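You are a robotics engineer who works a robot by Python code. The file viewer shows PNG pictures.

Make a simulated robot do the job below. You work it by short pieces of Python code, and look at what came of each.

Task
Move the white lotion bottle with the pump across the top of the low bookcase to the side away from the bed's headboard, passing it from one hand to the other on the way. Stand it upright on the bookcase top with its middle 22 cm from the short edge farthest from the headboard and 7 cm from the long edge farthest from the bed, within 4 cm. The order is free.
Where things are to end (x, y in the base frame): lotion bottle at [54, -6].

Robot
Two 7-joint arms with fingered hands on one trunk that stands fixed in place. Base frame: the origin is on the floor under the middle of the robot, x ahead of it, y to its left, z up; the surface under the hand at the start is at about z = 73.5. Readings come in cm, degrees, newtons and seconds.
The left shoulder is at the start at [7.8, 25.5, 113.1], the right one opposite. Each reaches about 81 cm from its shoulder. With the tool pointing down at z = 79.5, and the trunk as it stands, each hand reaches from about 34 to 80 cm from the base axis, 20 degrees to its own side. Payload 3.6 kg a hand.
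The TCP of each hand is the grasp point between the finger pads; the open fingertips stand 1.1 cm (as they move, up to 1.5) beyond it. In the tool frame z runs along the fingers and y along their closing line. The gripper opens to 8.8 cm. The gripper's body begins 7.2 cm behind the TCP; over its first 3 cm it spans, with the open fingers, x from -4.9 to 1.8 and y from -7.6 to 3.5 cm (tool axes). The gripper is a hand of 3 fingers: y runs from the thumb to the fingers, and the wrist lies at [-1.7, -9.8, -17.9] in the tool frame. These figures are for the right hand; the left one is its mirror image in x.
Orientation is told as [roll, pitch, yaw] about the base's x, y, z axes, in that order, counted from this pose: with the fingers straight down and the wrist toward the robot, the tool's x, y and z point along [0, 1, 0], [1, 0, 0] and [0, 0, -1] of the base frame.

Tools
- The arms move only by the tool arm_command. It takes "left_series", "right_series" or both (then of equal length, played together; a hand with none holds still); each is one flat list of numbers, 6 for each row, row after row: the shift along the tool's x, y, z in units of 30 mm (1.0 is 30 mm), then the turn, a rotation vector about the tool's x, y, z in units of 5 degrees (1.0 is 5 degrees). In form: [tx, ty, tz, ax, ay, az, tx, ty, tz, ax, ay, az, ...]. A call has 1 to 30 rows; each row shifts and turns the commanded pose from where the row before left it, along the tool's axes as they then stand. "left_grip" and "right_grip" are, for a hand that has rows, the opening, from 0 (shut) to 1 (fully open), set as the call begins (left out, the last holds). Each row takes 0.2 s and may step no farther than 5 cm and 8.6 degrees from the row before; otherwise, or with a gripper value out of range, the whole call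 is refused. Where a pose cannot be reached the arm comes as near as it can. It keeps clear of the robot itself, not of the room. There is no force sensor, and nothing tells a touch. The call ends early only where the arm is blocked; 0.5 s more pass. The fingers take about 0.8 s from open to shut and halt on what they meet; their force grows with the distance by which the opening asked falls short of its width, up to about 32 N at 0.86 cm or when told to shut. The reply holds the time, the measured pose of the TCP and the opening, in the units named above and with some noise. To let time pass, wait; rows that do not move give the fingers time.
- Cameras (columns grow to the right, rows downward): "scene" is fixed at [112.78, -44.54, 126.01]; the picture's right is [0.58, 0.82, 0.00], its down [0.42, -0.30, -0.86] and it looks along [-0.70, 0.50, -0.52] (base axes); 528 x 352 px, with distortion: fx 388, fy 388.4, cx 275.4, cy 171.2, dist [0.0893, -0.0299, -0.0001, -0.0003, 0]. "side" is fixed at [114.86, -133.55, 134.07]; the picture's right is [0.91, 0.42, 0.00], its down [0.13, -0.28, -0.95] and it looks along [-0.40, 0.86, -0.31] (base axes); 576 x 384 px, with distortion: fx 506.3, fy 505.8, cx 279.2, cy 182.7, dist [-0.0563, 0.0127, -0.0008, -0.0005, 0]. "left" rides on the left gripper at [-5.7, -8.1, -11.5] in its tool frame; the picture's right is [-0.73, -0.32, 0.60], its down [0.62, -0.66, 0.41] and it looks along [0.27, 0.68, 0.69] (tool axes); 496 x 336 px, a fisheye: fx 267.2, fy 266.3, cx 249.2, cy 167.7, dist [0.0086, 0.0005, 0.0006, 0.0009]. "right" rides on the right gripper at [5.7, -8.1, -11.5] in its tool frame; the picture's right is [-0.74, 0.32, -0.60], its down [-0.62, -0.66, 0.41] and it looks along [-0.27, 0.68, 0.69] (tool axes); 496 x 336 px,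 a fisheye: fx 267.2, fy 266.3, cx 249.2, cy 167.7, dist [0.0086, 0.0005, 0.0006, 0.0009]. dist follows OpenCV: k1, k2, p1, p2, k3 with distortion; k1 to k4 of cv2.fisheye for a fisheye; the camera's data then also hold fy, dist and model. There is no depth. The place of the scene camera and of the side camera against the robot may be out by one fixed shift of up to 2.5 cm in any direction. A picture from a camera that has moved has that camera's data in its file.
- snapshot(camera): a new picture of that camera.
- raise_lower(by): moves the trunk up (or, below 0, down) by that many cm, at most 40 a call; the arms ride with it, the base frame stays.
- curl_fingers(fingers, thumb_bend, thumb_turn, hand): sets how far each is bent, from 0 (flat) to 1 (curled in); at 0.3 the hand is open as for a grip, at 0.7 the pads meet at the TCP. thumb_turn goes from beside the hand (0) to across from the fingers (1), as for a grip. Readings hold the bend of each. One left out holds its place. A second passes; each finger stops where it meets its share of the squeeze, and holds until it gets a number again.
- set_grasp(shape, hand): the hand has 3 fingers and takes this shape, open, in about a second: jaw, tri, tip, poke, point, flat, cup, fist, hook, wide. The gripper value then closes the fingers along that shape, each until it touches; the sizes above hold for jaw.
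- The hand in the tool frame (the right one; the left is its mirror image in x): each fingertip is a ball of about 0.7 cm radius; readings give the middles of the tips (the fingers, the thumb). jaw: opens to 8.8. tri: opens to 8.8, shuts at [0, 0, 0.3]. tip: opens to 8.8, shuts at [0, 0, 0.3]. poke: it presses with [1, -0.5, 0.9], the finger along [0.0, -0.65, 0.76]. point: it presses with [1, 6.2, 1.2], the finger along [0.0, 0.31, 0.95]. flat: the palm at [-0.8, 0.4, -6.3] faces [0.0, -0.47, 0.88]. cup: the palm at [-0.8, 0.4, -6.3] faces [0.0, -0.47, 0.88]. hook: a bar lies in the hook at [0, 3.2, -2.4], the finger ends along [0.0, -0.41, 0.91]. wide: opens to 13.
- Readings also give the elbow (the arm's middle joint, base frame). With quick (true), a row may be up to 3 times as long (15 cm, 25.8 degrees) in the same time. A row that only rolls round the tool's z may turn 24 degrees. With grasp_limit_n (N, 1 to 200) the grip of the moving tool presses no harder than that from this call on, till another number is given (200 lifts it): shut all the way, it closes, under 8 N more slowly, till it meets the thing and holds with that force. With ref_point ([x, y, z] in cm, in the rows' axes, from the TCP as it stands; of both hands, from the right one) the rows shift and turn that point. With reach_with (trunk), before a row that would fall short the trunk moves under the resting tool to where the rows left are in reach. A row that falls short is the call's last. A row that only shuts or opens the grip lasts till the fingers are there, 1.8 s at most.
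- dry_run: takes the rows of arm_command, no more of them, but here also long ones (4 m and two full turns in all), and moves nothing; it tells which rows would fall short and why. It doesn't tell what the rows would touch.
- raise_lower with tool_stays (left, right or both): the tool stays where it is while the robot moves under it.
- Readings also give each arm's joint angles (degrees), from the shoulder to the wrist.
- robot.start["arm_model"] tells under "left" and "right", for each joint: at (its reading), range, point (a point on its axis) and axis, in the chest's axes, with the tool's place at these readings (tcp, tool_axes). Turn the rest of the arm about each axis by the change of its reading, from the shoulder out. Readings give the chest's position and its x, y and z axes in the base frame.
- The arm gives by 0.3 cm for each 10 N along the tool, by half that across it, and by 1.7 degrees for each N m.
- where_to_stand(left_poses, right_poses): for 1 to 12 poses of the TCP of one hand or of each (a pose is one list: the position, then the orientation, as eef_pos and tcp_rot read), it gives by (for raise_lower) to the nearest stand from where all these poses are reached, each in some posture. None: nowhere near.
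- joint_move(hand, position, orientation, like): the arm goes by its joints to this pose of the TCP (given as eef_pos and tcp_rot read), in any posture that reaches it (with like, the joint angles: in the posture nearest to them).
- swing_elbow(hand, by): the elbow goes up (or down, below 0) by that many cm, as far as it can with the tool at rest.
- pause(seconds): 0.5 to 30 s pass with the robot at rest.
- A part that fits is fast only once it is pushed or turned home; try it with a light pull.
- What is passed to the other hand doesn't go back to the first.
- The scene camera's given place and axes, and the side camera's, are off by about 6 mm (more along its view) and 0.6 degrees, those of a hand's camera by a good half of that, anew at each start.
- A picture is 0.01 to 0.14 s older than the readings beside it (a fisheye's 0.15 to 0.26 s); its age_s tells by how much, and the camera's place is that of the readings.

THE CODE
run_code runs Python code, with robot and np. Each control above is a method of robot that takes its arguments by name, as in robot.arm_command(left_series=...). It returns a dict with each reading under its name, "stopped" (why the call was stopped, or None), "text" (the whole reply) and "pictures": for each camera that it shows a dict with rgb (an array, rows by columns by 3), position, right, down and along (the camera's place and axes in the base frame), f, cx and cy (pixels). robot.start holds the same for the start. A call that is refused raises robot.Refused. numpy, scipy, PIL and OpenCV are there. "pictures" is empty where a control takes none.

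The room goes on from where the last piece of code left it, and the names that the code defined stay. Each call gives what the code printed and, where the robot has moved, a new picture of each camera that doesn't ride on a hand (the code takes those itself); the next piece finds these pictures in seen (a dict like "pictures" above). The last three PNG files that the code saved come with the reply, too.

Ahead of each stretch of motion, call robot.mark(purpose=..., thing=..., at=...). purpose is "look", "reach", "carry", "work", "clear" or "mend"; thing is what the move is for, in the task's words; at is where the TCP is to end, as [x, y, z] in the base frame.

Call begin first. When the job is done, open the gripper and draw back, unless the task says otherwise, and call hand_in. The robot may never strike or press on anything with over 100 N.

Request:
begin()

```text
The code runs in /workdir/runs/start0.
time_s: 0.0
left_eef_pos: [47.33, 31.11, 105.63]
left_tcp_rot: [-0.1, 0.1, 0.0]
left_gripper_width: 8.79
left_shape: jaw
left_bend: [0.3, 0.3, 0.97]
left_fingertips: [[-1.0, 5.05, 0.3], [0.98, 5.12, 0.22], [-0.01, -5.08, 0.16]]
left_joint angles: [60.1, 48.4, -15.1, 127.2, 57.7, -115.3, 40.7]
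left_elbow: [26.28, 48.45, 101.92]
right_eef_pos: [56.39, -9.43, 104.67]
right_tcp_rot: [-0.2, 0.1, -0.1]
right_gripper_width: 8.76
right_shape: jaw
right_bend: [0.3, 0.3, 0.97]
right_fingertips: [[1.01, 5.12, 0.36], [-1.03, 5.18, 0.29], [-0.04, -5.06, 0.07]]
right_joint angles: [76.0, 12.6, -41.2, 102.6, 31.6, -115.6, 48.4]
right_elbow: [37.2, -30.4, 103.17]
trunk travel left (down, up): [-27.5, 48.2]
chest position: [6.18, 0.04, 113.31]
chest axes: [[0.988, -0.0003, -0.1545], [0.0002, 1.0, -0.0007], [0.1545, 0.0007, 0.988]]
at 0 s; pictures: scene, side
```

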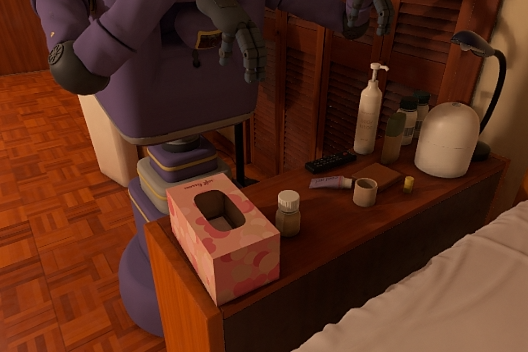

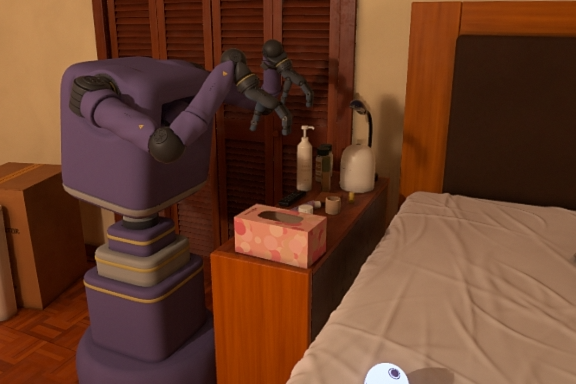

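```python
import numpy as np, cv2, json
from PIL import Image
print(robot.start.keys())
print(robot.start['text'])
print(json.dumps(robot.start['arm_model'],default=lambda o:o.tolist()))
P0={}
for c in ['scene','side','left','right']:
    r=robot.snapshot(camera=c)
    P0[c]=r['pictures'][c]
    print(c,{k:v for k,v in P0[c].items() if k!='rgb'})
def up(img,s,box=None,gamma=0.7):
    if box: img=img[box[1]:box[3],box[0]:box[2]]
    img=(255*(img/255.)**gamma).astype(np.uint8)
    return cv2.resize(img,None,fx=s,fy=s,interpolation=cv2.INTER_CUBIC)
Image.fromarray(up(P0['scene']['rgb'],3)).save('a.png')
Image.fromarray(up(P0['side']['rgb'],3)).save('b.png')
Image.fromarray(np.vstack([up(P0['left']['rgb'],2),up(P0['right']['rgb'],2)])).save('c.png')
```

```text
dict_keys(['stopped', 'text', 'time_s', 'left_eef_pos', 'left_tcp_rot', 'left_gripper_width', 'left_shape', 'left_bend', 'left_fingertips', 'left_joint angles', 'left_elbow', 'right_eef_pos', 'right_tcp_rot', 'right_gripper_width', 'right_shape', 'right_bend', 'right_fingertips', 'right_joint angles', 'right_elbow', 'trunk travel left (down, up)', 'chest position', 'chest axes', 'pictures', 'arm_model'])
time_s: 0.0
left_eef_pos: [47.33, 31.11, 105.63]
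left_tcp_rot: [-0.1, 0.1, 0.0]
left_gripper_width: 8.79
left_shape: jaw
left_bend: [0.3, 0.3, 0.97]
left_fingertips: [[-1.0, 5.05, 0.3], [0.98, 5.12, 0.22], [-0.01, -5.08, 0.16]]
left_joint angles: [60.1, 48.4, -15.1, 127.2, 57.7, -115.3, 40.7]
left_elbow: [26.28, 48.45, 101.92]
right_eef_pos: [56.39, -9.43, 104.67]
right_tcp_rot: [-0.2, 0.1, -0.1]
right_gripper_width: 8.76
right_shape: jaw
right_bend: [0.3, 0.3, 0.97]
right_fingertips: [[1.01, 5.12, 0.36], [-1.03, 5.18, 0.29], [-0.04, -5.06, 0.07]]
right_joint angles: [76.0, 12.6, -41.2, 102.6, 31.6, -115.6, 48.4]
right_elbow: [37.2, -30.4, 103.17]
trunk travel left (down, up): [-27.5, 48.2]
chest position: [6.18, 0.04, 113.31]
chest axes: [[0.988, -0.0003, -0.1545], [0.0002, 1.0, -0.0007], [0.1545, 0.0007, 0.988]]
{"left": {"at": [60.07, 48.43, -15.14, 127.18, 57.69, -115.3, 40.73], "range": [[-66.0, 170.0], [-23.0, 147.0], [-147.0, 147.0], [2.0, 144.0], [-164.0, 164.0], [-115.0, 115.0], [-172.0, 172.0]], "point": [[1.56, 18.58, 0.06], [1.56, 25.38, 0.06], [6.96, 32.38, -3.01], [21.43, 48.22, -8.02], [25.46, 44.21, -0.21], [28.76, 32.64, 15.25], [32.72, 32.65, 11.43]], "axis": [[0.0001, -1.0, -0.0007], [0.4957, -0.0006, 0.8685], [-0.5762, -0.7485, 0.3283], [0.4979, -0.64, -0.5852], [-0.1683, 0.5907, -0.7891], [-0.4529, -0.7574, -0.4704], [-0.7197, -0.0008, 0.6943]], "slides": [false, false, false, false, false, false, false], "tcp": [41.23, 30.99, -0.89], "tool_axes": [[-0.0002, 1.0, 0.001], [0.9876, 0.0, 0.1569], [0.1569, 0.001, -0.9876]]}, "right": {"at": [76.02, 12.59, -41.18, 102.57, 31.62, -115.61, 48.41], "range": [[-66.0, 170.0], [-23.0, 147.0], [-147.0, 147.0], [2.0, 144.0], [-164.0, 164.0], [-115.0, 115.0], [-172.0, 172.0]], "point": [[1.57, -18.74, 0.03], [1.57, -25.54, 0.02], [10.44, -27.58, -2.15], [32.07,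 -30.46, -5.19], [35.94, -24.46, 1.33], [37.98, -11.26, 15.65], [41.94, -11.26, 11.83]], "axis": [[0.0001, -1.0, -0.0007], [-0.2379, 0.0007, -0.9713], [0.948, -0.2177, -0.2323], [-0.0026, -0.735, 0.678], [0.1044, 0.6741, 0.7312], [0.5192, -0.664, 0.5381], [0.7198, 0.0003, -0.6942]], "slides": [false, false, false, false, false, false, false], "tcp": [50.45, -9.58, -0.49], "tool_axes": [[0.0, 1.0, 0.0004], [0.9876, -0.0001, 0.1571], [0.1571, 0.0004, -0.9876]]}}
scene {'position': array([112.78, -44.54, 126.01]), 'right': array([0.5788, 0.8154, 0.    ]), 'down': array([ 0.4208, -0.2987, -0.8566]), 'along': array([-0.6985,  0.4958, -0.5161]), 'f': 388.0, 'cx': 275.4, 'cy': 171.2, 'fy': 388.4, 'dist': array([ 0.0893, -0.0299, -0.0001, -0.0003,  0.    ]), 'model': 'radial', 'age_s': 0.11}
side {'position': array([ 114.86, -133.55,  134.07]), 'right': array([0.9089, 0.4171, 0.    ]), 'down': array([ 0.1288, -0.2808, -0.9511]), 'along': array([-0.3967,  0.8644, -0.3089]), 'f': 506.3, 'cx': 279.2, 'cy': 182.7, 'fy': 505.8, 'dist': array([-0.0563,  0.0127, -0.0008, -0.0005,  0.    ]), 'model': 'radial', 'age_s': 0.107}
left {'position': array([ 39.19,  25.58, 117.28]), 'right': array([-0.3187, -0.7348, -0.5986]), 'down': array([-0.6651,  0.6235, -0.4111]), 'along': array([ 0.6753,  0.2671, -0.6874]), 'f': 267.2, 'cx': 249.2, 'cy': 167.7, 'fy': 266.3, 'dist': array([0.0086, 0.0005, 0.0006, 0.0009]), 'model': 'fisheye', 'age_s': 0.2}
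right {'position': array([ 48.36,  -3.94, 116.25]), 'right': array([ 0.3196, -0.7345,  0.5987]), 'down': array([-0.6651, -0.6238, -0.4103]), 'along': array([ 0.6748, -0.2671, -0.6879]), 'f': 267.2, 'cx': 249.2, 'cy': 167.7, 'fy': 266.3, 'dist': array([0.0086, 0.0005, 0.0006, 0.0009]), 'model': 'fisheye', 'age_s': 0.248}
at 0 s; pictures: a.png, b.png, c.png
```

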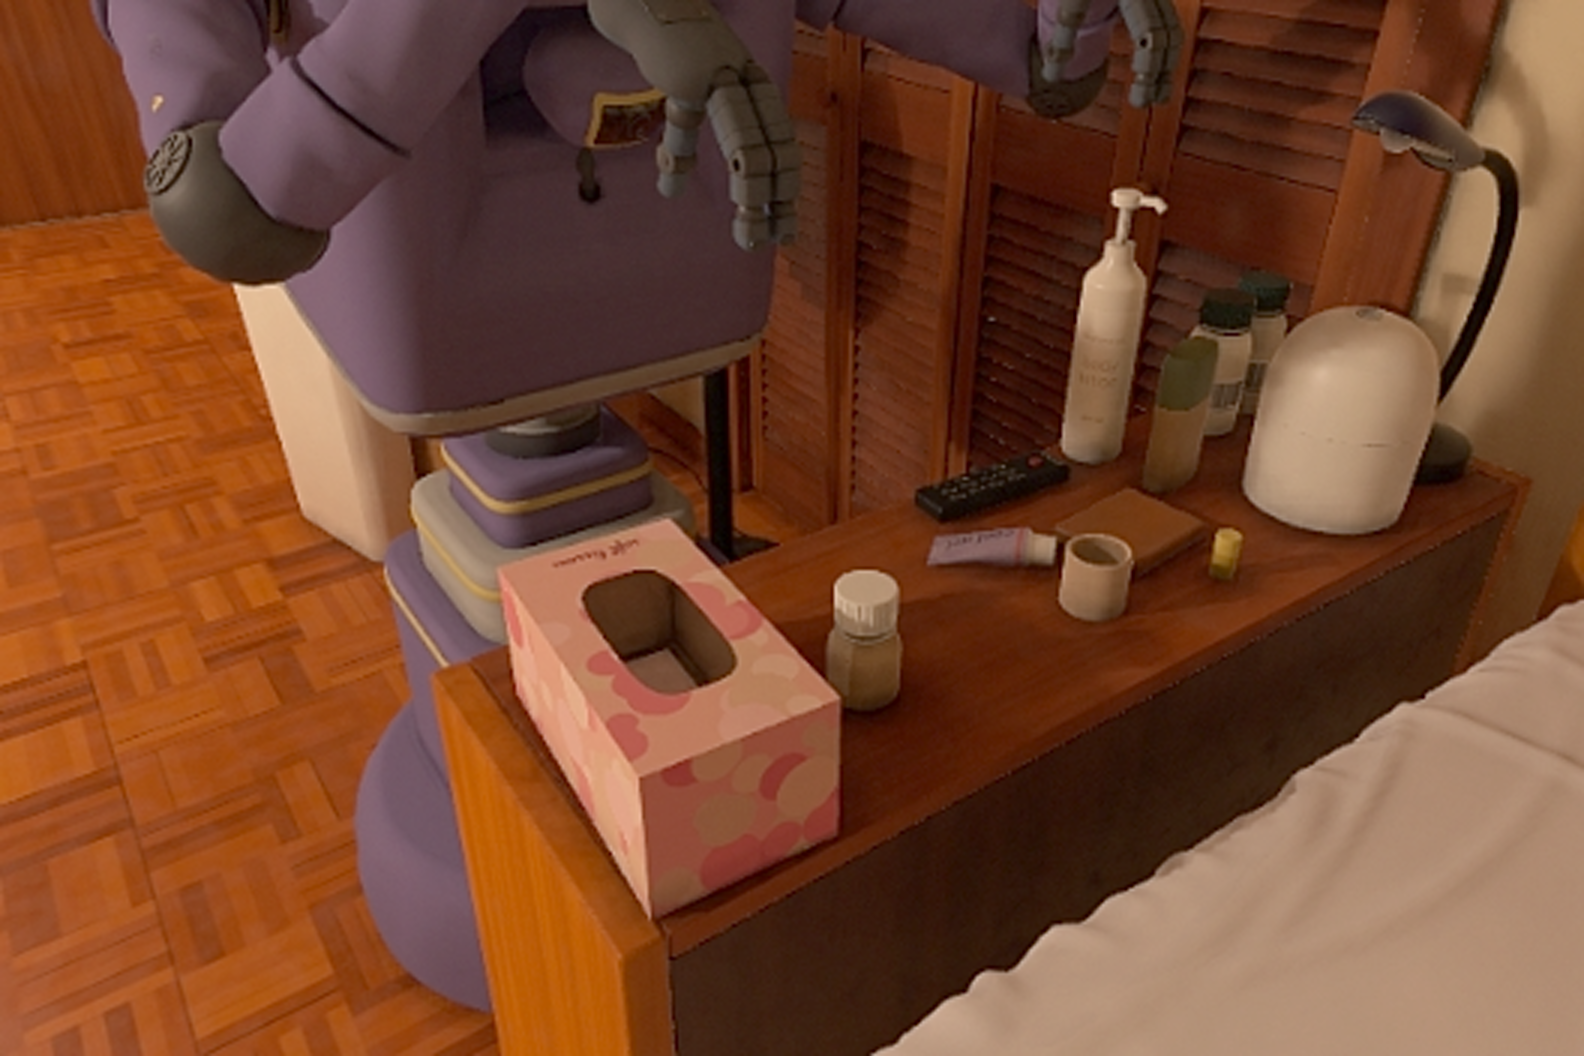

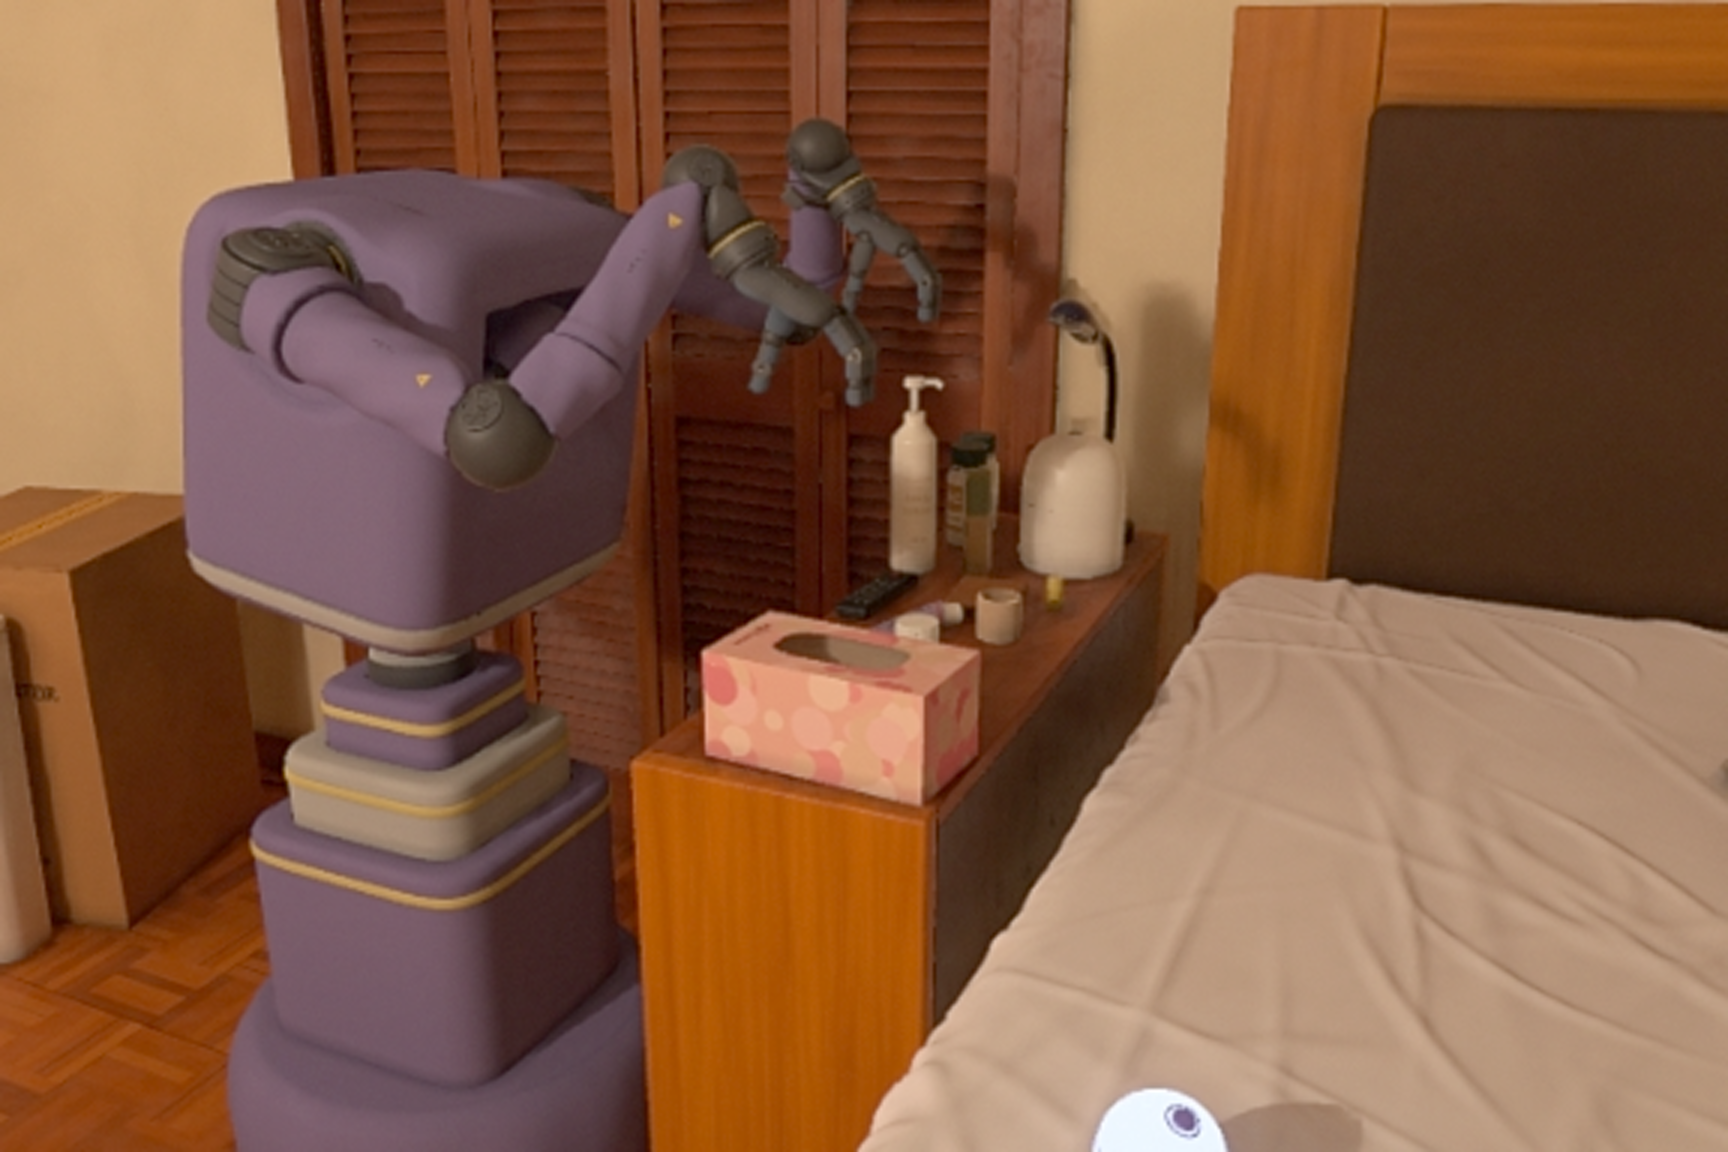

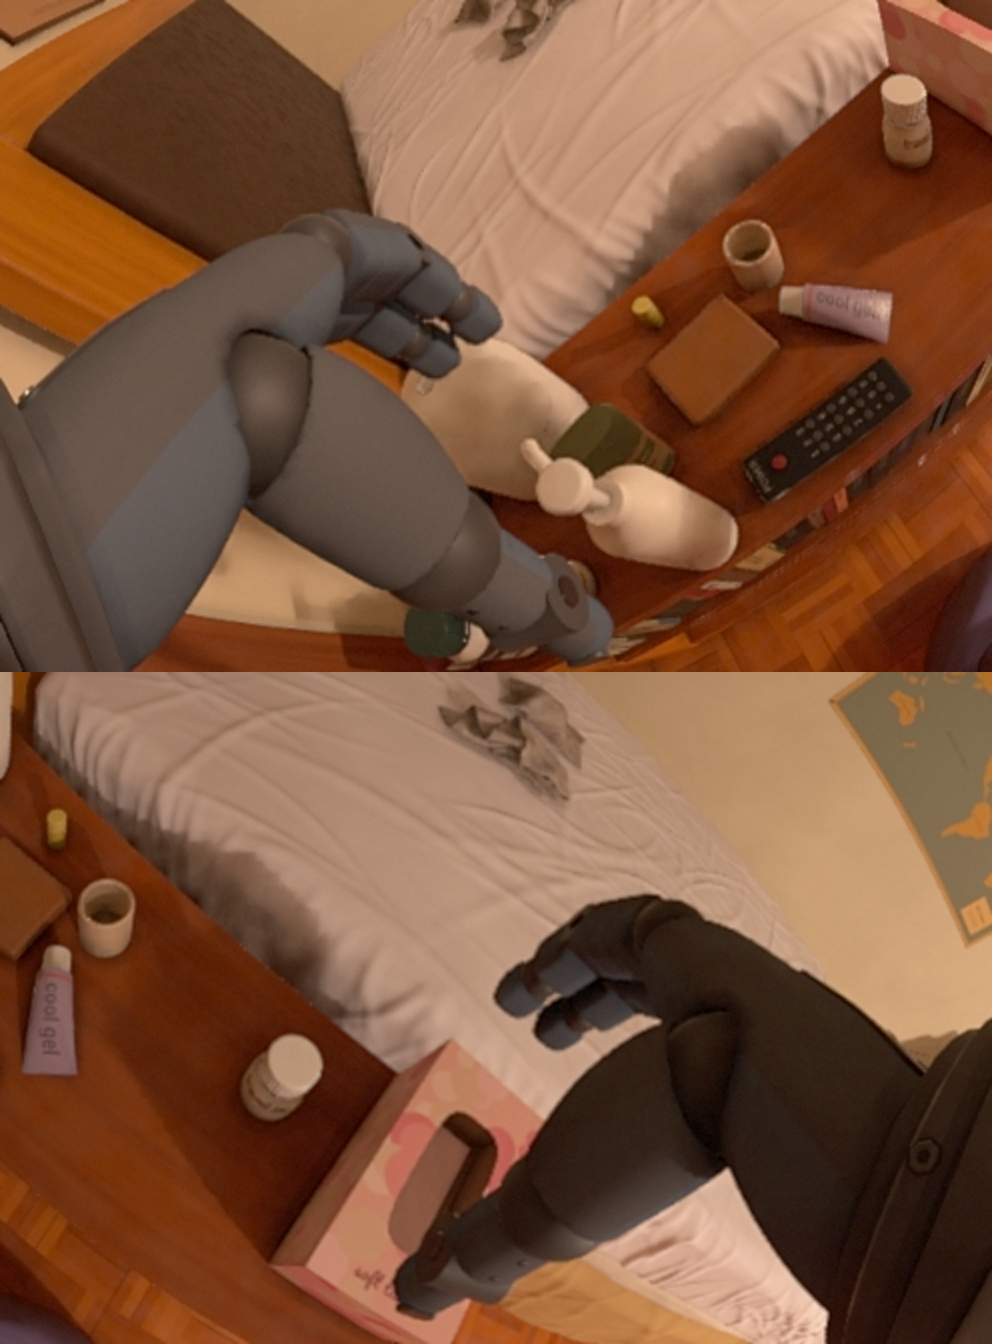

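```python
from scipy.spatial.transform import Rotation as Rot
def ray(p,u,v):
    K=np.array([[p['f'],0,p['cx']],[0,p['fy'],p['cy']],[0,0,1]])
    pt=np.array([[[u,v]]],float)
    if p['model']=='fisheye':
        x,y=(u-p['cx'])/p['f'],(v-p['cy'])/p['fy']
        td=np.hypot(x,y); th=td; k=p['dist']
        for _ in range(20):
            th=td/(1+k[0]*th**2+k[1]*th**4+k[2]*th**6+k[3]*th**8)
        d=np.array([x/td*np.sin(th),y/td*np.sin(th),np.cos(th)])
    else:
        x,y=cv2.undistortPoints(pt,K,np.array(p['dist']))[0,0]
        d=np.array([x,y,1])
    w=d[0]*p['right']+d[1]*p['down']+d[2]*p['along']
    return np.array(p['position']),w/np.linalg.norm(w)
def proj(p,X):
    X=np.atleast_2d(X)-p['position']
    x,y,z=X@p['right'],X@p['down'],X@p['along']
    k=p['dist']
    if p['model']=='fisheye':
        r=np.hypot(x,y); th=np.arctan2(r,z)
        td=th*(1+k[0]*th**2+k[1]*th**4+k[2]*th**6+k[3]*th**8)
        a,b=td*x/r,td*y/r
    else:
        x,y=x/z,y/z; r2=x*x+y*y
        f=1+k[0]*r2+k[1]*r2**2+k[4]*r2**3
        a=x*f+2*k[2]*x*y+k[3]*(r2+2*x*x); b=y*f+k[2]*(r2+2*y*y)+2*k[3]*x*y
    return np.stack([p['f']*a+p['cx'],p['fy']*b+p['cy']],-1)
def onz(p,u,v,z):
    o,d=ray(p,u,v); return o+d*(z-o[2])/d[2]
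def tri(obs):
    A=np.zeros((3,3));b=np.zeros(3);rs=[]
    for p,u,v in obs:
        o,d=ray(p,u,v);M=np.eye(3)-np.outer(d,d);A+=M;b+=M@o;rs.append((o,M))
    X=np.linalg.solve(A,b)
    return X.round(2),[round(float(np.linalg.norm(M@(X-o))),2) for o,M in rs]
def crop(p,box,s,gamma=0.7,step=10):
    im=up(p['rgb'],s,box,gamma).copy()
    for u in range((box[0]+step-1)//step*step,box[2],step):
        x=int((u-box[0]+0.5)*s); cv2.line(im,(x,0),(x,8),(0,255,255),1); cv2.putText(im,str(u),(x-12,20),0,0.38,(0,255,255),1)
    for v in range((box[1]+step-1)//step*step,box[3],step):
        y=int((v-box[1]+0.5)*s); cv2.line(im,(0,y),(8,y),(0,255,255),1); cv2.putText(im,str(v),(10,y+4),0,0.38,(0,255,255),1)
    return im
Image.fromarray(crop(P0['scene'],(290,40,450,215),7)).save('a.png')
Image.fromarray(crop(P0['side'],(265,110,395,230),9)).save('b.png')
Image.fromarray(crop(P0['left'],(230,130,470,336),6)).save('c.png')
s3=lambda u,v,s=3:((u+.5)/s-.5,(v+.5)/s-.5)
S,D,L,R=P0['scene'],P0['side'],P0['left'],P0['right']
print('pump top',tri([(S,*s3(1126,194)),(D,*s3(914,379)),(L,*s3(563,486,2))]))
print('pump top ext',tri([(S,*s3(1126,194)),(D,*s3(914,379))]))
print('pill top',tri([(S,*s3(866,586)),(D,*s3(917,622)),(L,*s3(904,91,2)),(R,*s3(296,1060-672,2))]))
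print('pill top hand',tri([(L,*s3(904,91,2)),(R,*s3(296,1060-672,2))]),tri([(S,*s3(866,586)),(D,*s3(917,622))]))
print('cup top hand',tri([(L,*s3(749,243,2)),(R,*s3(106,902-672,2))]),tri([(S,*s3(1097,549)),(D,*s3(999,595))]))
print('tube corner',tri([(L,*s3(893,293,2)),(R,*s3(77,1074-672,2))]))
for n,a,b in [('near corner',(436,675),(634,763)),('far corner',(664,935),(935,812)),('box top',(639,777),(922,695)),('box top2',(498,568),(702,650)),('box top3',(669,518),(770,611)),('box top4',(840,699),(980,651))]:
    print(n,tri([(S,*s3(*a)),(D,*s3(*b))]))
```

```text
pump top (array([48.24, 32.69, 98.05]), [0.85, 0.7, 0.78])
pump top ext (array([49.28, 30.34, 98.44]), [0.54, 0.54])
pill top (array([64.37, -5.29, 82.34]), [1.6, 0.37, 1.27, 0.65])
pill top hand (array([65.91, -5.33, 80.61]), [0.04, 0.04]) (array([64.65, -7.08, 83.22]), [0.69, 0.69])
cup top hand (array([67.5 , 15.54, 76.7 ]), [0.04, 0.04]) (array([66.26, 12.72, 79.63]), [0.58, 0.58])
tube corner (array([56.39,  8.18, 72.21]), [0.03, 0.03])
near corner (array([ 46.84, -29.93,  74.97]), [0.8, 0.8])
far corner (array([ 74.47, -27.49,  74.82]), [0.69, 0.69])
box top (array([ 73.28, -27.53,  85.13]), [0.55, 0.55])
box top2 (array([ 52.14, -26.24,  85.24]), [0.66, 0.66])
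box top3 (array([ 52.93, -14.77,  85.17]), [0.7, 0.7])
box top4 (array([ 74.16, -16.03,  84.96]), [0.58, 0.58])
at 0 s; pictures: a.png, b.png, c.png
```

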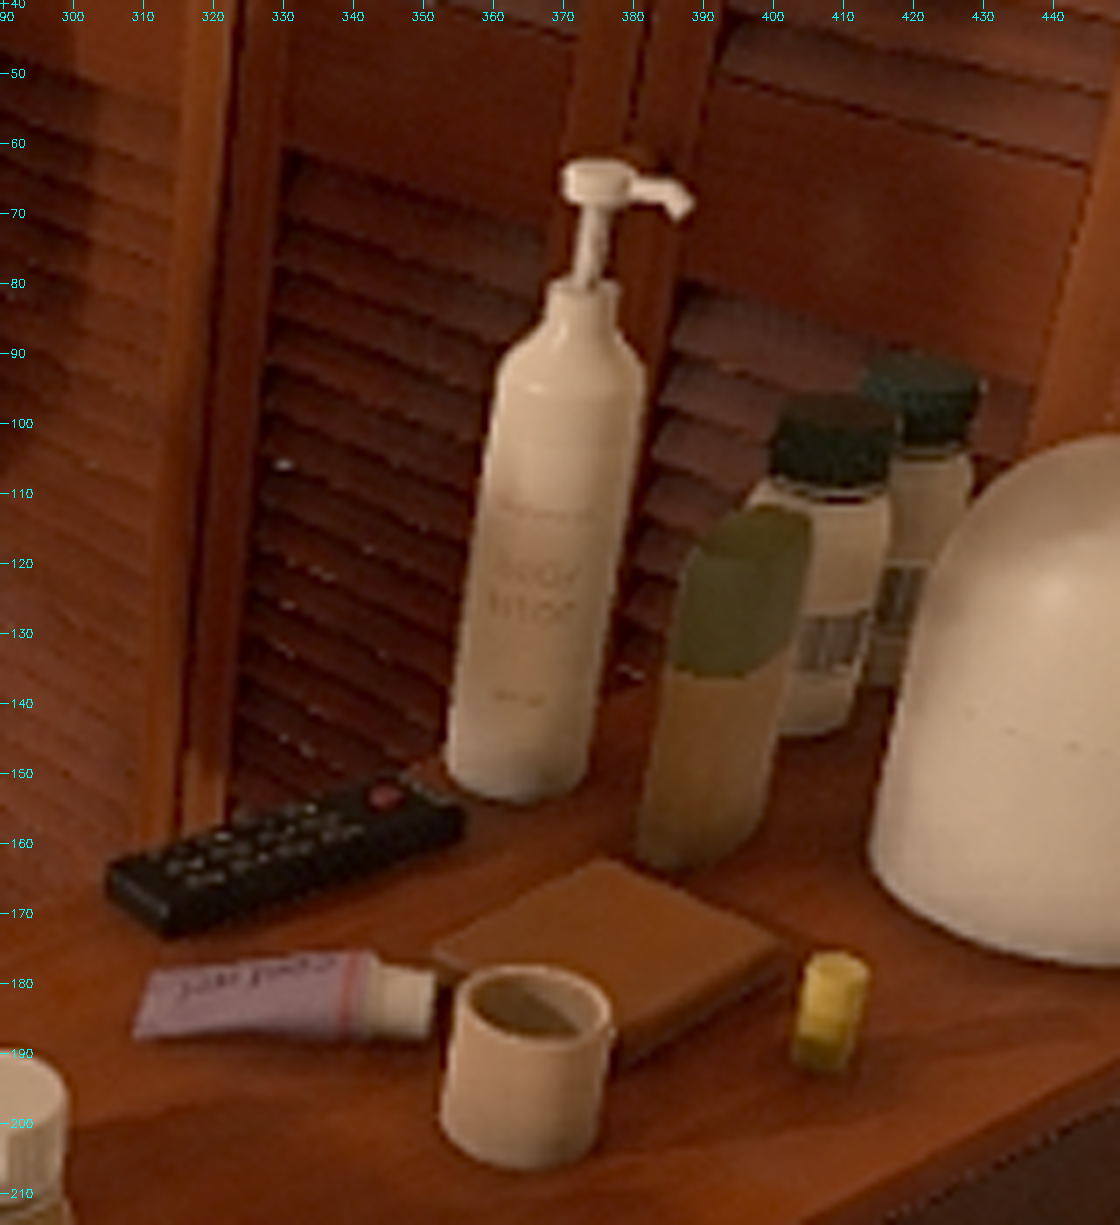

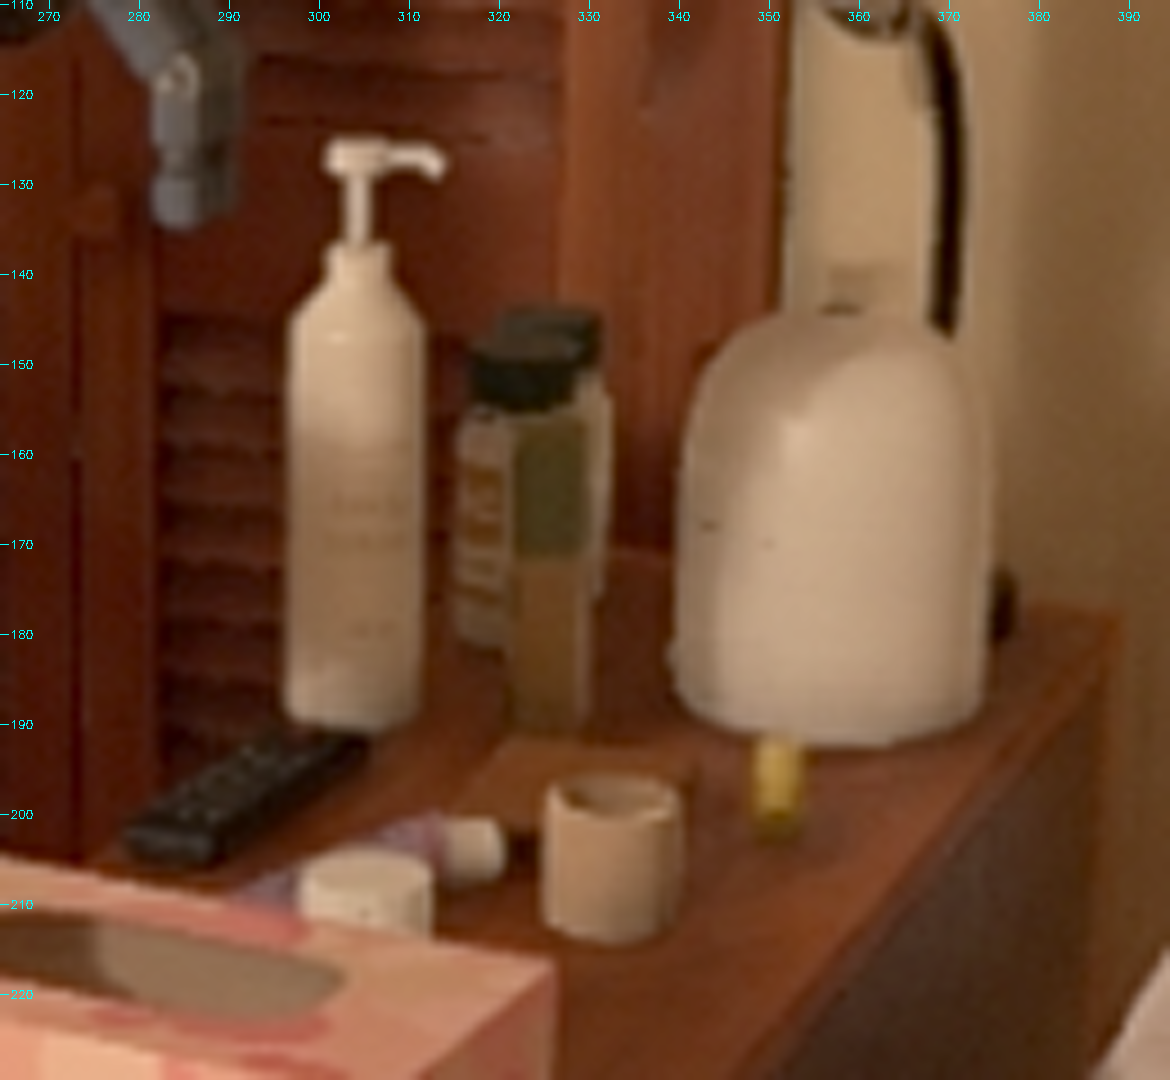

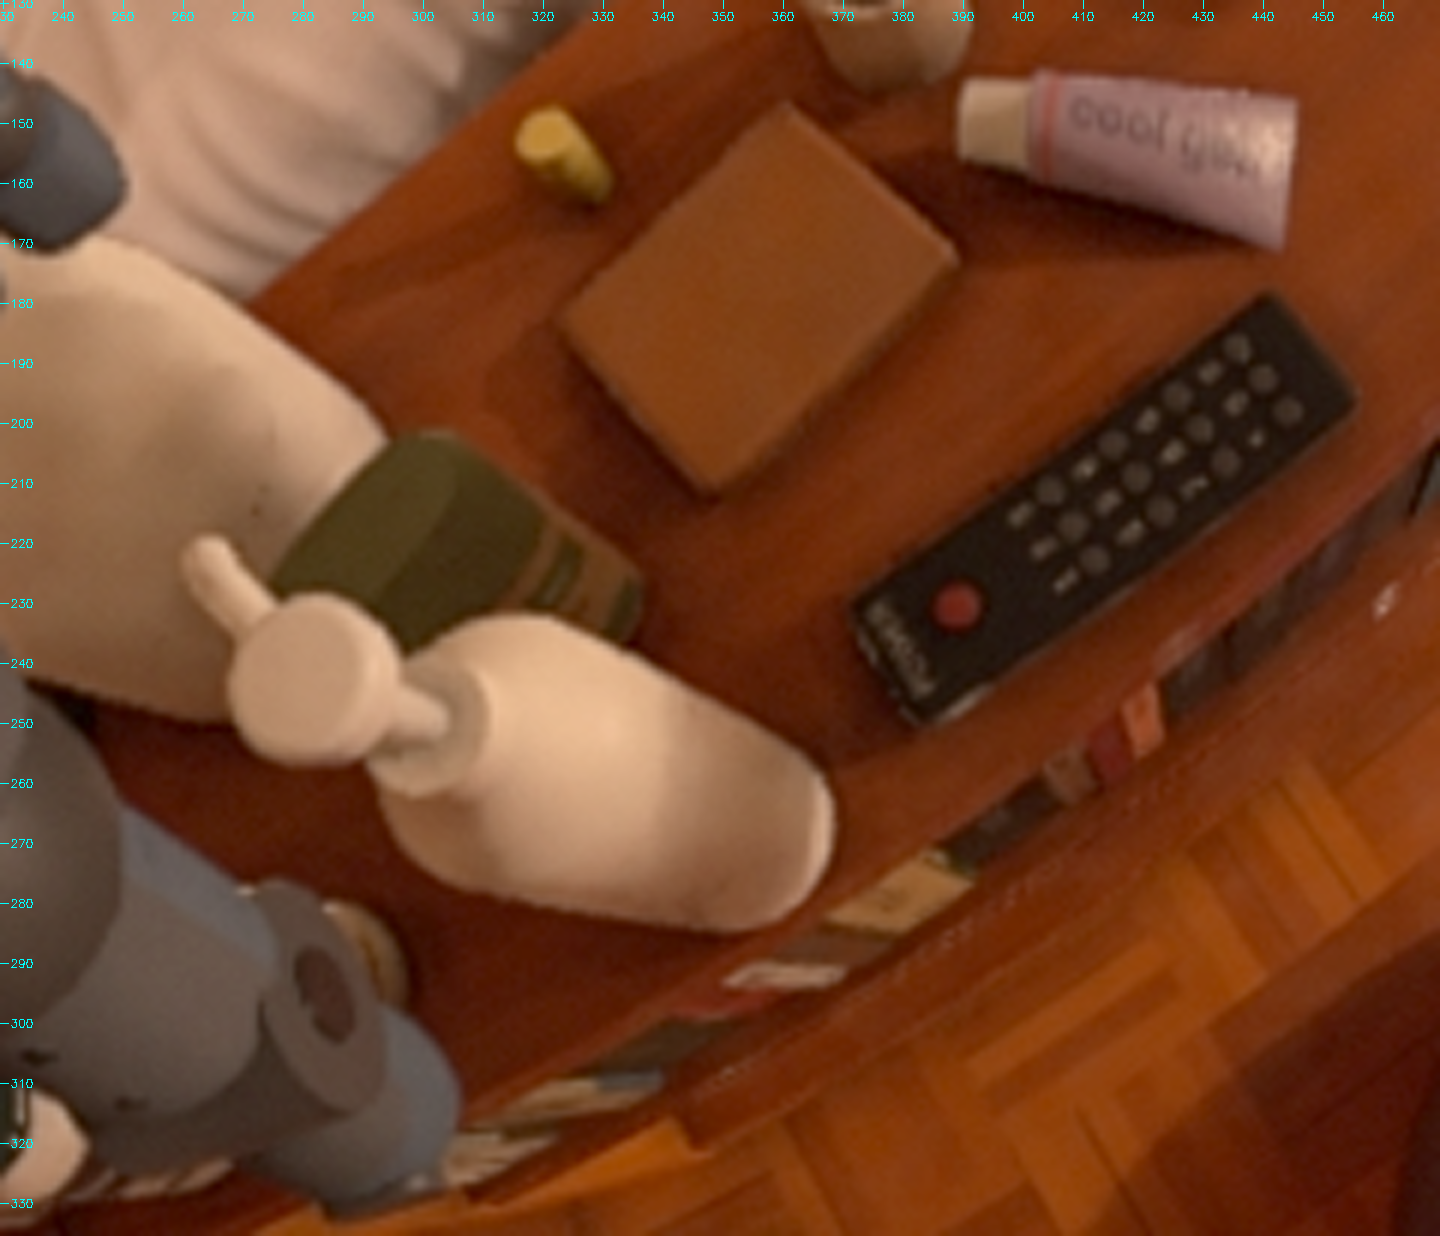

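```python
R0=np.array([[0,1,0],[1,0,0],[0,0,-1.]]).T
def rpy2R(rpy): return Rot.from_euler('xyz',rpy,degrees=True).as_matrix()@R0
def R2rpy(M): return Rot.from_matrix(M@R0.T).as_euler('xyz',degrees=True)
st=robot.start
def tips(r,h):
    M=rpy2R(r[h+'_tcp_rot']); return np.array(r[h+'_eef_pos'])+np.array(r[h+'_fingertips'])@M.T
def draw(p,box,s,pts,gamma=0.6):
    im=crop(p,box,s,gamma)
    for u,v in proj(p,pts):
        cv2.circle(im,(int((u-box[0]+.5)*s),int((v-box[1]+.5)*s)),3,(0,255,0),-1)
    return im
T=np.vstack([tips(st,'left'),tips(st,'right')]);print(T)
print(proj(S,T),proj(D,T))
Image.fromarray(draw(S,(200,0,410,100),7,T)).save('a.png')
Image.fromarray(draw(D,(235,70,330,145),12,T)).save('b.png')
Image.fromarray(draw(R,(0,50,260,336),5,T)).save('c.png')
```

```text
[[ 52.37947176  30.10947792 105.32293233]
 [ 52.44960524  32.08961454 105.39935417]
 [ 42.24972852  31.09972076 105.47888421]
 [ 61.51111051  -8.43019928 104.29754111]
 [ 61.56768491 -10.47004436 104.37455677]
 [ 51.32982325  -9.46141248 104.60897152]]
[[389.03168453  39.48562656]
 [395.20528065  37.93751409]
 [359.68648105  30.82238552]
 [274.01165563  88.54067924]
 [264.03819407  90.60155402]
 [237.27962226  72.56866426]] [[312.31810725 105.7921073 ]
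 [314.54860007 104.74870131]
 [286.7245564  102.98126036]
 [292.71063949 132.73377398]
 [289.93083862 133.94504747]
 [257.80197183 129.10606635]]
at 0 s; pictures: a.png, b.png, c.png
```

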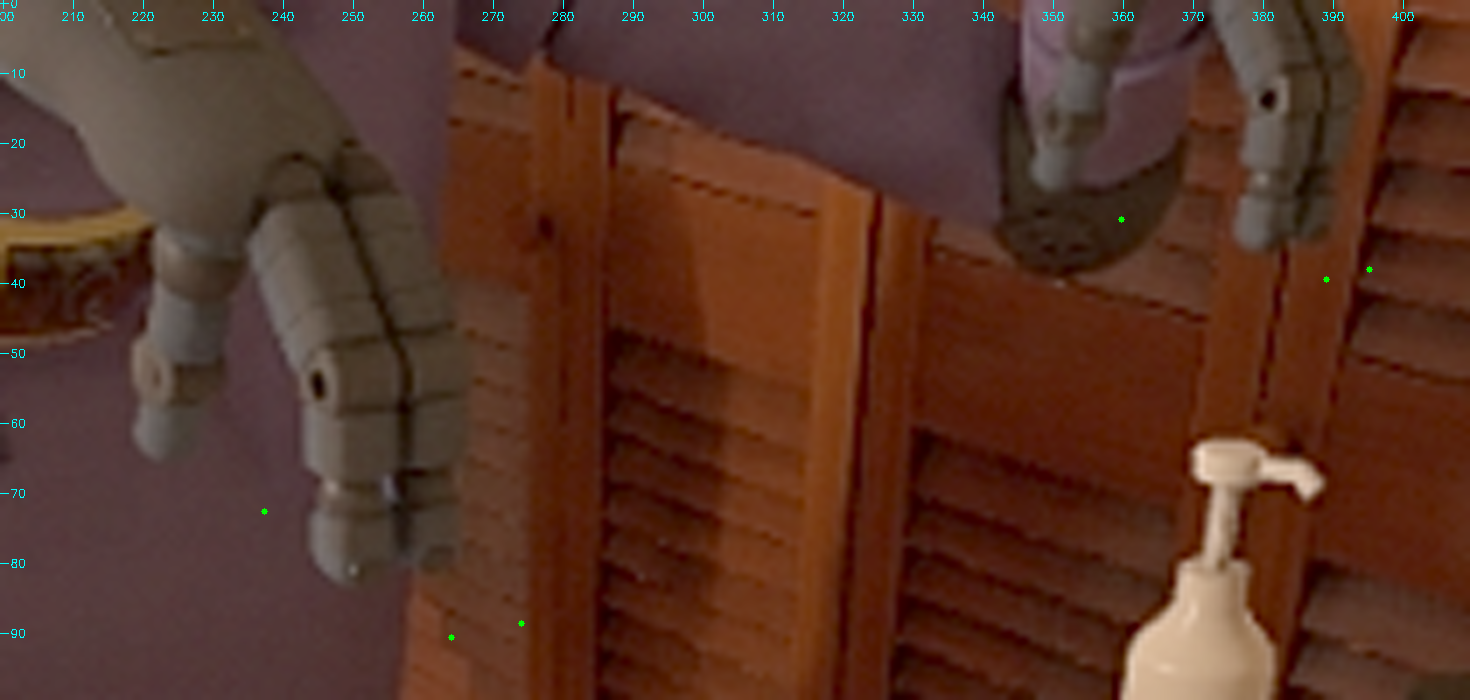

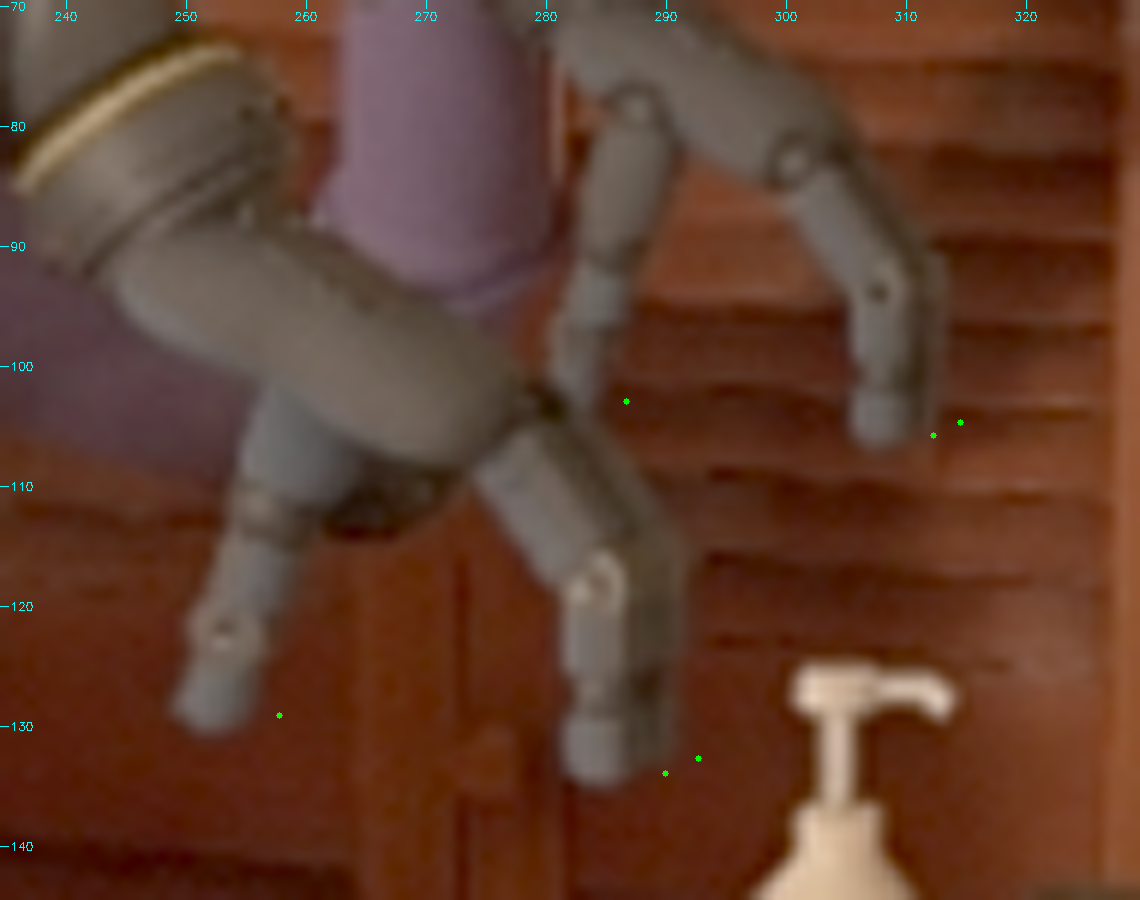

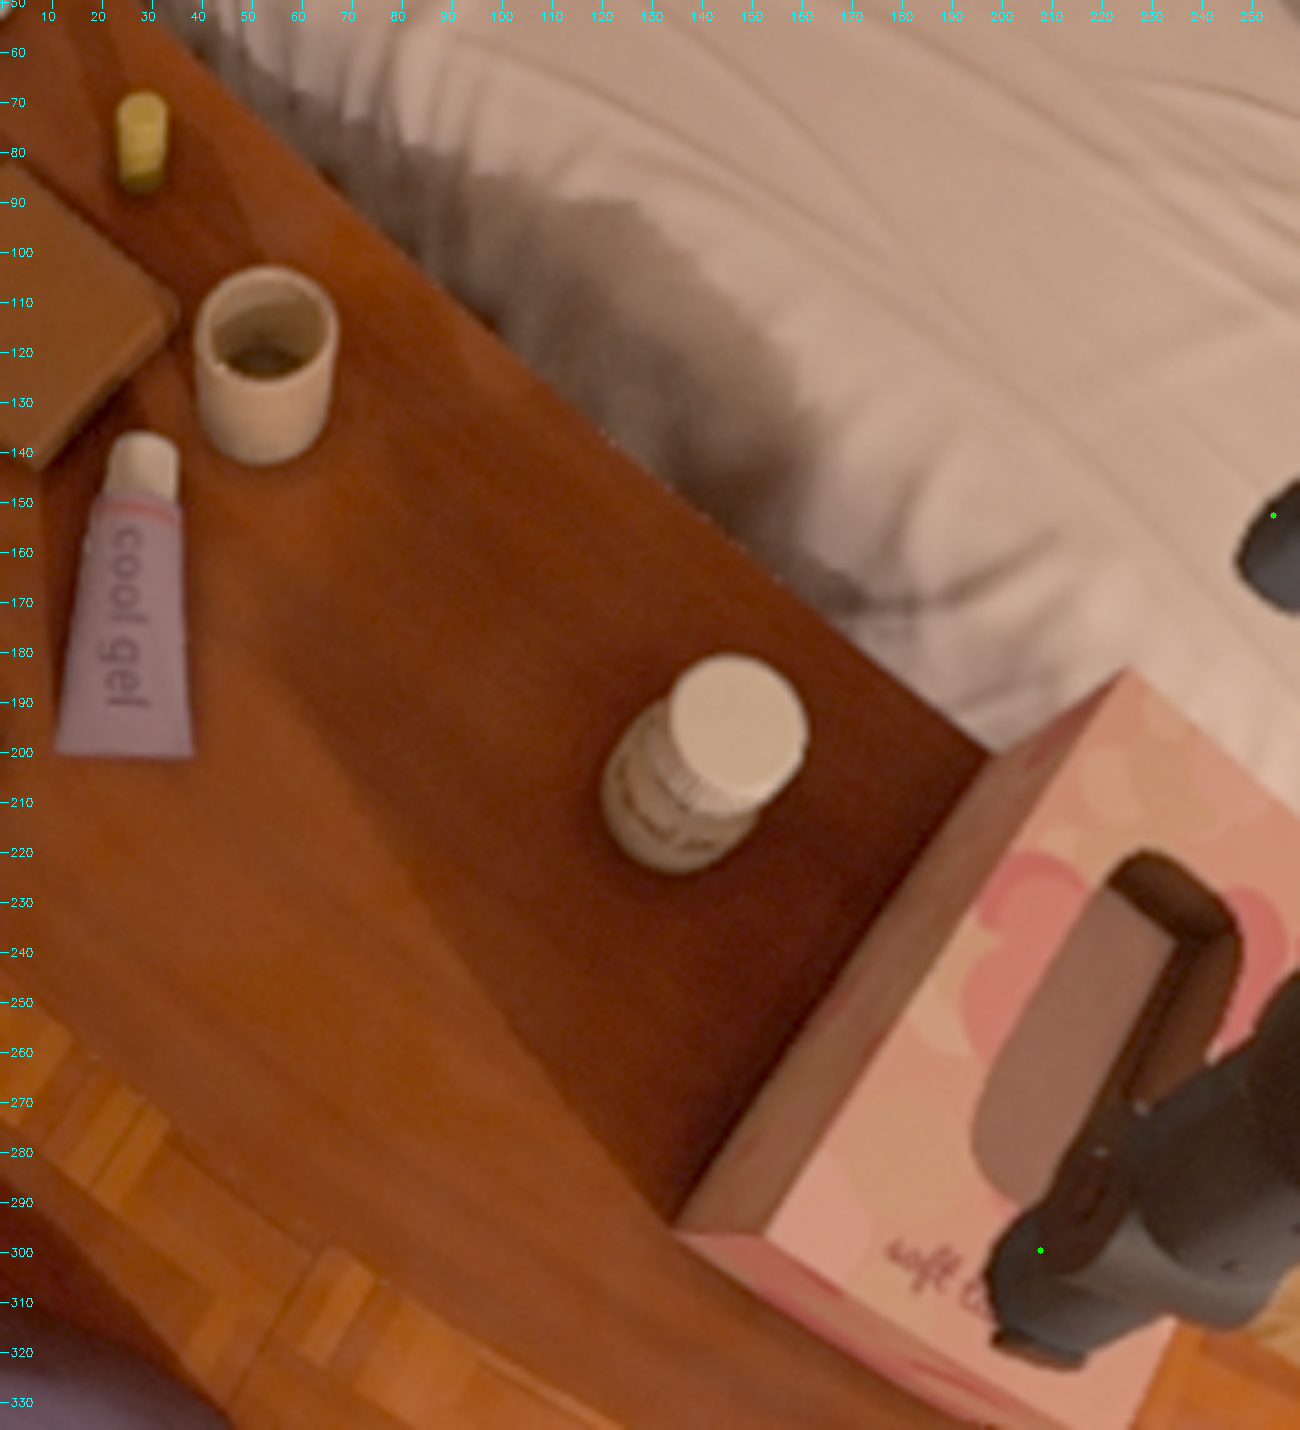

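```python
from scipy.optimize import least_squares
def adj(p,dx,dr):
    q=dict(p); M=Rot.from_rotvec(np.radians(dr)).as_matrix()
    q['position']=p['position']+dx
    for k in ['right','down','along']: q[k]=M@p[k]
    return q
cs=lambda x,y:(290+(x+.5)/7-.5,40+(y+.5)/7-.5)
cd=lambda x,y:(265+(x+.5)/9-.5,110+(y+.5)/9-.5)
cl=lambda x,y:(230+(x+.5)/6-.5,130+(y+.5)/6-.5)
cr=lambda x,y:((x+.5)/5-.5,50+(y+.5)/5-.5)
LM={
'pump':{'S':cs(598,170),'D':cd(357,143),'L':cl(303,683)},
'pill':{'S':s3(866,586),'D':cd(366,873),'L':s3(904,91,2),'R':cr(739,722)},
'cup':{'S':cs(533,1003),'D':cd(613,793),'L':s3(749,243,2),'R':cr(267,325)},
'yellow':{'S':cs(836,968),'D':cd(779,746),'L':cl(545,135),'R':cr(143,110)},
'tube1':{'S':cs(135,1038),'L':cl(1297,99),'R':cr(193,757)},
'tube2':{'S':cs(151,971),'L':cl(1281,250),'R':cr(55,752)},
'red':{'S':cs(386,794),'L':cl(957,605)},
'wal1':{'S':cs(432,946),'L':cl(960,260),'R':cr(33,470)},
'wal2':{'S':cs(604,860),'L':cl(708,492)},
'wal3':{'S':cs(786,945),'L':cl(560,320)},
'box1':{'S':s3(639,777),'D':s3(922,695)},
'box2':{'S':s3(498,568),'D':s3(702,650)},
'box3':{'S':s3(669,518),'D':s3(770,611),'R':cr(762,1234)},
'box4':{'S':s3(840,699),'D':cd(555,962),'R':cr(1128,668)},
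'boxb':{'S':s3(652,918),'D':s3(922,806)},
'boxb2':{'S':s3(838,836),'D':s3(977,757)},
'cn':{'S':s3(434,675),'D':s3(633,763)},
'cfar':{'S':s3(1530,481),'D':cd(1122,612)},
}
FT=[('S',0,(379.3,31.8)),('S',1,(385.6,30.5)),('S',2,(350.3,23.5)),('S',4,(249.5,77.8)),('S',3,(259.5,76)),('S',5,(223.3,60.7)),
    ('D',0,(307.6,104.3)),('D',4,(284.2,132)),('D',5,(252,127.8))]
base={'S':S,'D':D,'L':L,'R':R}; names=list(LM)
def cams(x):
    sh=x[:3]; o={}
    for i,c in enumerate('SDLR'):
        o[c]=adj(base[c],x[3+6*i:6+6*i]+(sh if c in 'SD' else 0),x[6+6*i:9+6*i])
    return o
def res(x):
    C=cams(x); X=x[27:].reshape(-1,3); r=[x[:3]/1.5]
    for i,c in enumerate('SDLR'):
        s=0.5 if c in 'SD' else 0.25
        r+= [x[3+6*i:6+6*i]/s,x[6+6*i:9+6*i]/s]
    for n,Xi in zip(names,X):
        for c,uv in LM[n].items(): r.append((proj(C[c],Xi)[0]-uv)/0.6)
    for c,i,uv in FT: r.append((proj(C[c],T[i])[0]-uv)/1.0)
    r.append([(X[names.index(n)][2]-73.5)/0.4 for n in ['boxb','boxb2']])
    return np.concatenate(r)
x0=np.r_[np.zeros(27),np.concatenate([tri([(base[c],*uv) for c,uv in LM[n].items()])[0] for n in names])]
sol=least_squares(res,x0); print(sol.cost,sol.x[:3].round(2),sol.x[3:27].reshape(4,6).round(2))
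C=cams(sol.x)
for n,Xi in zip(names,sol.x[27:].reshape(-1,3)): print(n,Xi.round(2),{c:(proj(C[c],Xi)[0]-uv).round(1).tolist() for c,uv in LM[n].items()})
for c,i,uv in FT: print(c,i,(proj(C[c],T[i])[0]-uv).round(1))
```

```text
16.733689564300786 [ 0.93  1.27 -1.68] [[ 0.25  0.24 -0.37  0.51 -0.28 -0.2 ]
 [-0.15 -0.1   0.18  0.13  0.39 -0.18]
 [ 0.2  -0.18 -0.05 -0.18 -0.09  0.04]
 [ 0.03  0.27  0.22  0.23 -0.06  0.17]]
pump [49.61 33.69 96.95] {'S': [0.2, -0.1], 'D': [-0.2, 0.2], 'L': [0.0, -0.0]}
pill [65.54 -4.82 81.62] {'S': [-0.0, 0.1], 'D': [-0.0, -0.1], 'L': [-0.3, -0.2], 'R': [-0.1, 0.2]}
cup [67.08 15.55 77.86] {'S': [0.2, -0.2], 'D': [0.0, 0.3], 'L': [-0.2, -0.2], 'R': [-0.1, 0.3]}
yellow [70.15 26.65 76.8 ] {'S': [0.5, -0.3], 'D': [0.5, -0.3], 'L': [0.4, 0.0], 'R': [-0.1, 0.3]}
tube1 [56.32  8.4  73.34] {'S': [-0.6, -0.1], 'L': [-0.3, 0.2], 'R': [0.2, -0.2]}
tube2 [53.3  11.94 73.24] {'S': [0.4, -0.3], 'L': [-0.0, 0.1], 'R': [0.2, 0.2]}
red [50.92 25.28 75.1 ] {'S': [-0.0, 0.0], 'L': [-0.0, -0.0]}
wal1 [59.1  19.29 74.31] {'S': [-1.0, 0.9], 'L': [0.2, -0.1], 'R': [-0.5, -1.0]}
wal2 [58.28 29.17 74.41] {'S': [-0.1, 0.0], 'L': [-0.1, -0.0]}
wal3 [65.98 29.91 74.4 ] {'S': [0.2, -0.1], 'L': [0.2, 0.0]}
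box1 [ 74.24 -25.45  83.39] {'S': [-0.1, -0.2], 'D': [0.2, 0.2]}
box2 [ 52.86 -24.    83.43] {'S': [-0.0, -0.2], 'D': [0.1, 0.2]}
box3 [ 53.5  -12.27  83.3 ] {'S': [0.4, -0.0], 'D': [-0.3, 0.1], 'R': [0.1, 0.1]}
box4 [ 74.95 -13.77  83.13] {'S': [0.0, -0.1], 'D': [-0.4, 0.4], 'R': [0.1, -0.3]}
boxb [ 74.3  -25.45  73.41] {'S': [0.0, 0.1], 'D': [-0.1, -0.2]}
boxb2 [ 75.12 -13.87  73.1 ] {'S': [-0.1, 0.1], 'D': [0.0, -0.4]}
cn [ 47.43 -27.71  73.1 ] {'S': [0.0, 0.1], 'D': [-0.0, -0.1]}
cfar [75.56 61.27 72.85] {'S': [-0.0, -0.1], 'D': [0.1, 0.1]}
S 0 [-0.1 -0.2]
S 1 [-0.1 -0.3]
S 2 [ 0.1 -0.2]
S 4 [-0.1  0.5]
S 3 [0.2 0.6]
S 5 [0.2 0.4]
D 0 [ 0.2 -0.1]
D 4 [ 0.3 -0.4]
D 5 [ 0.2 -0.8]
at 0 s; pictures: none, as the robot has not moved
```

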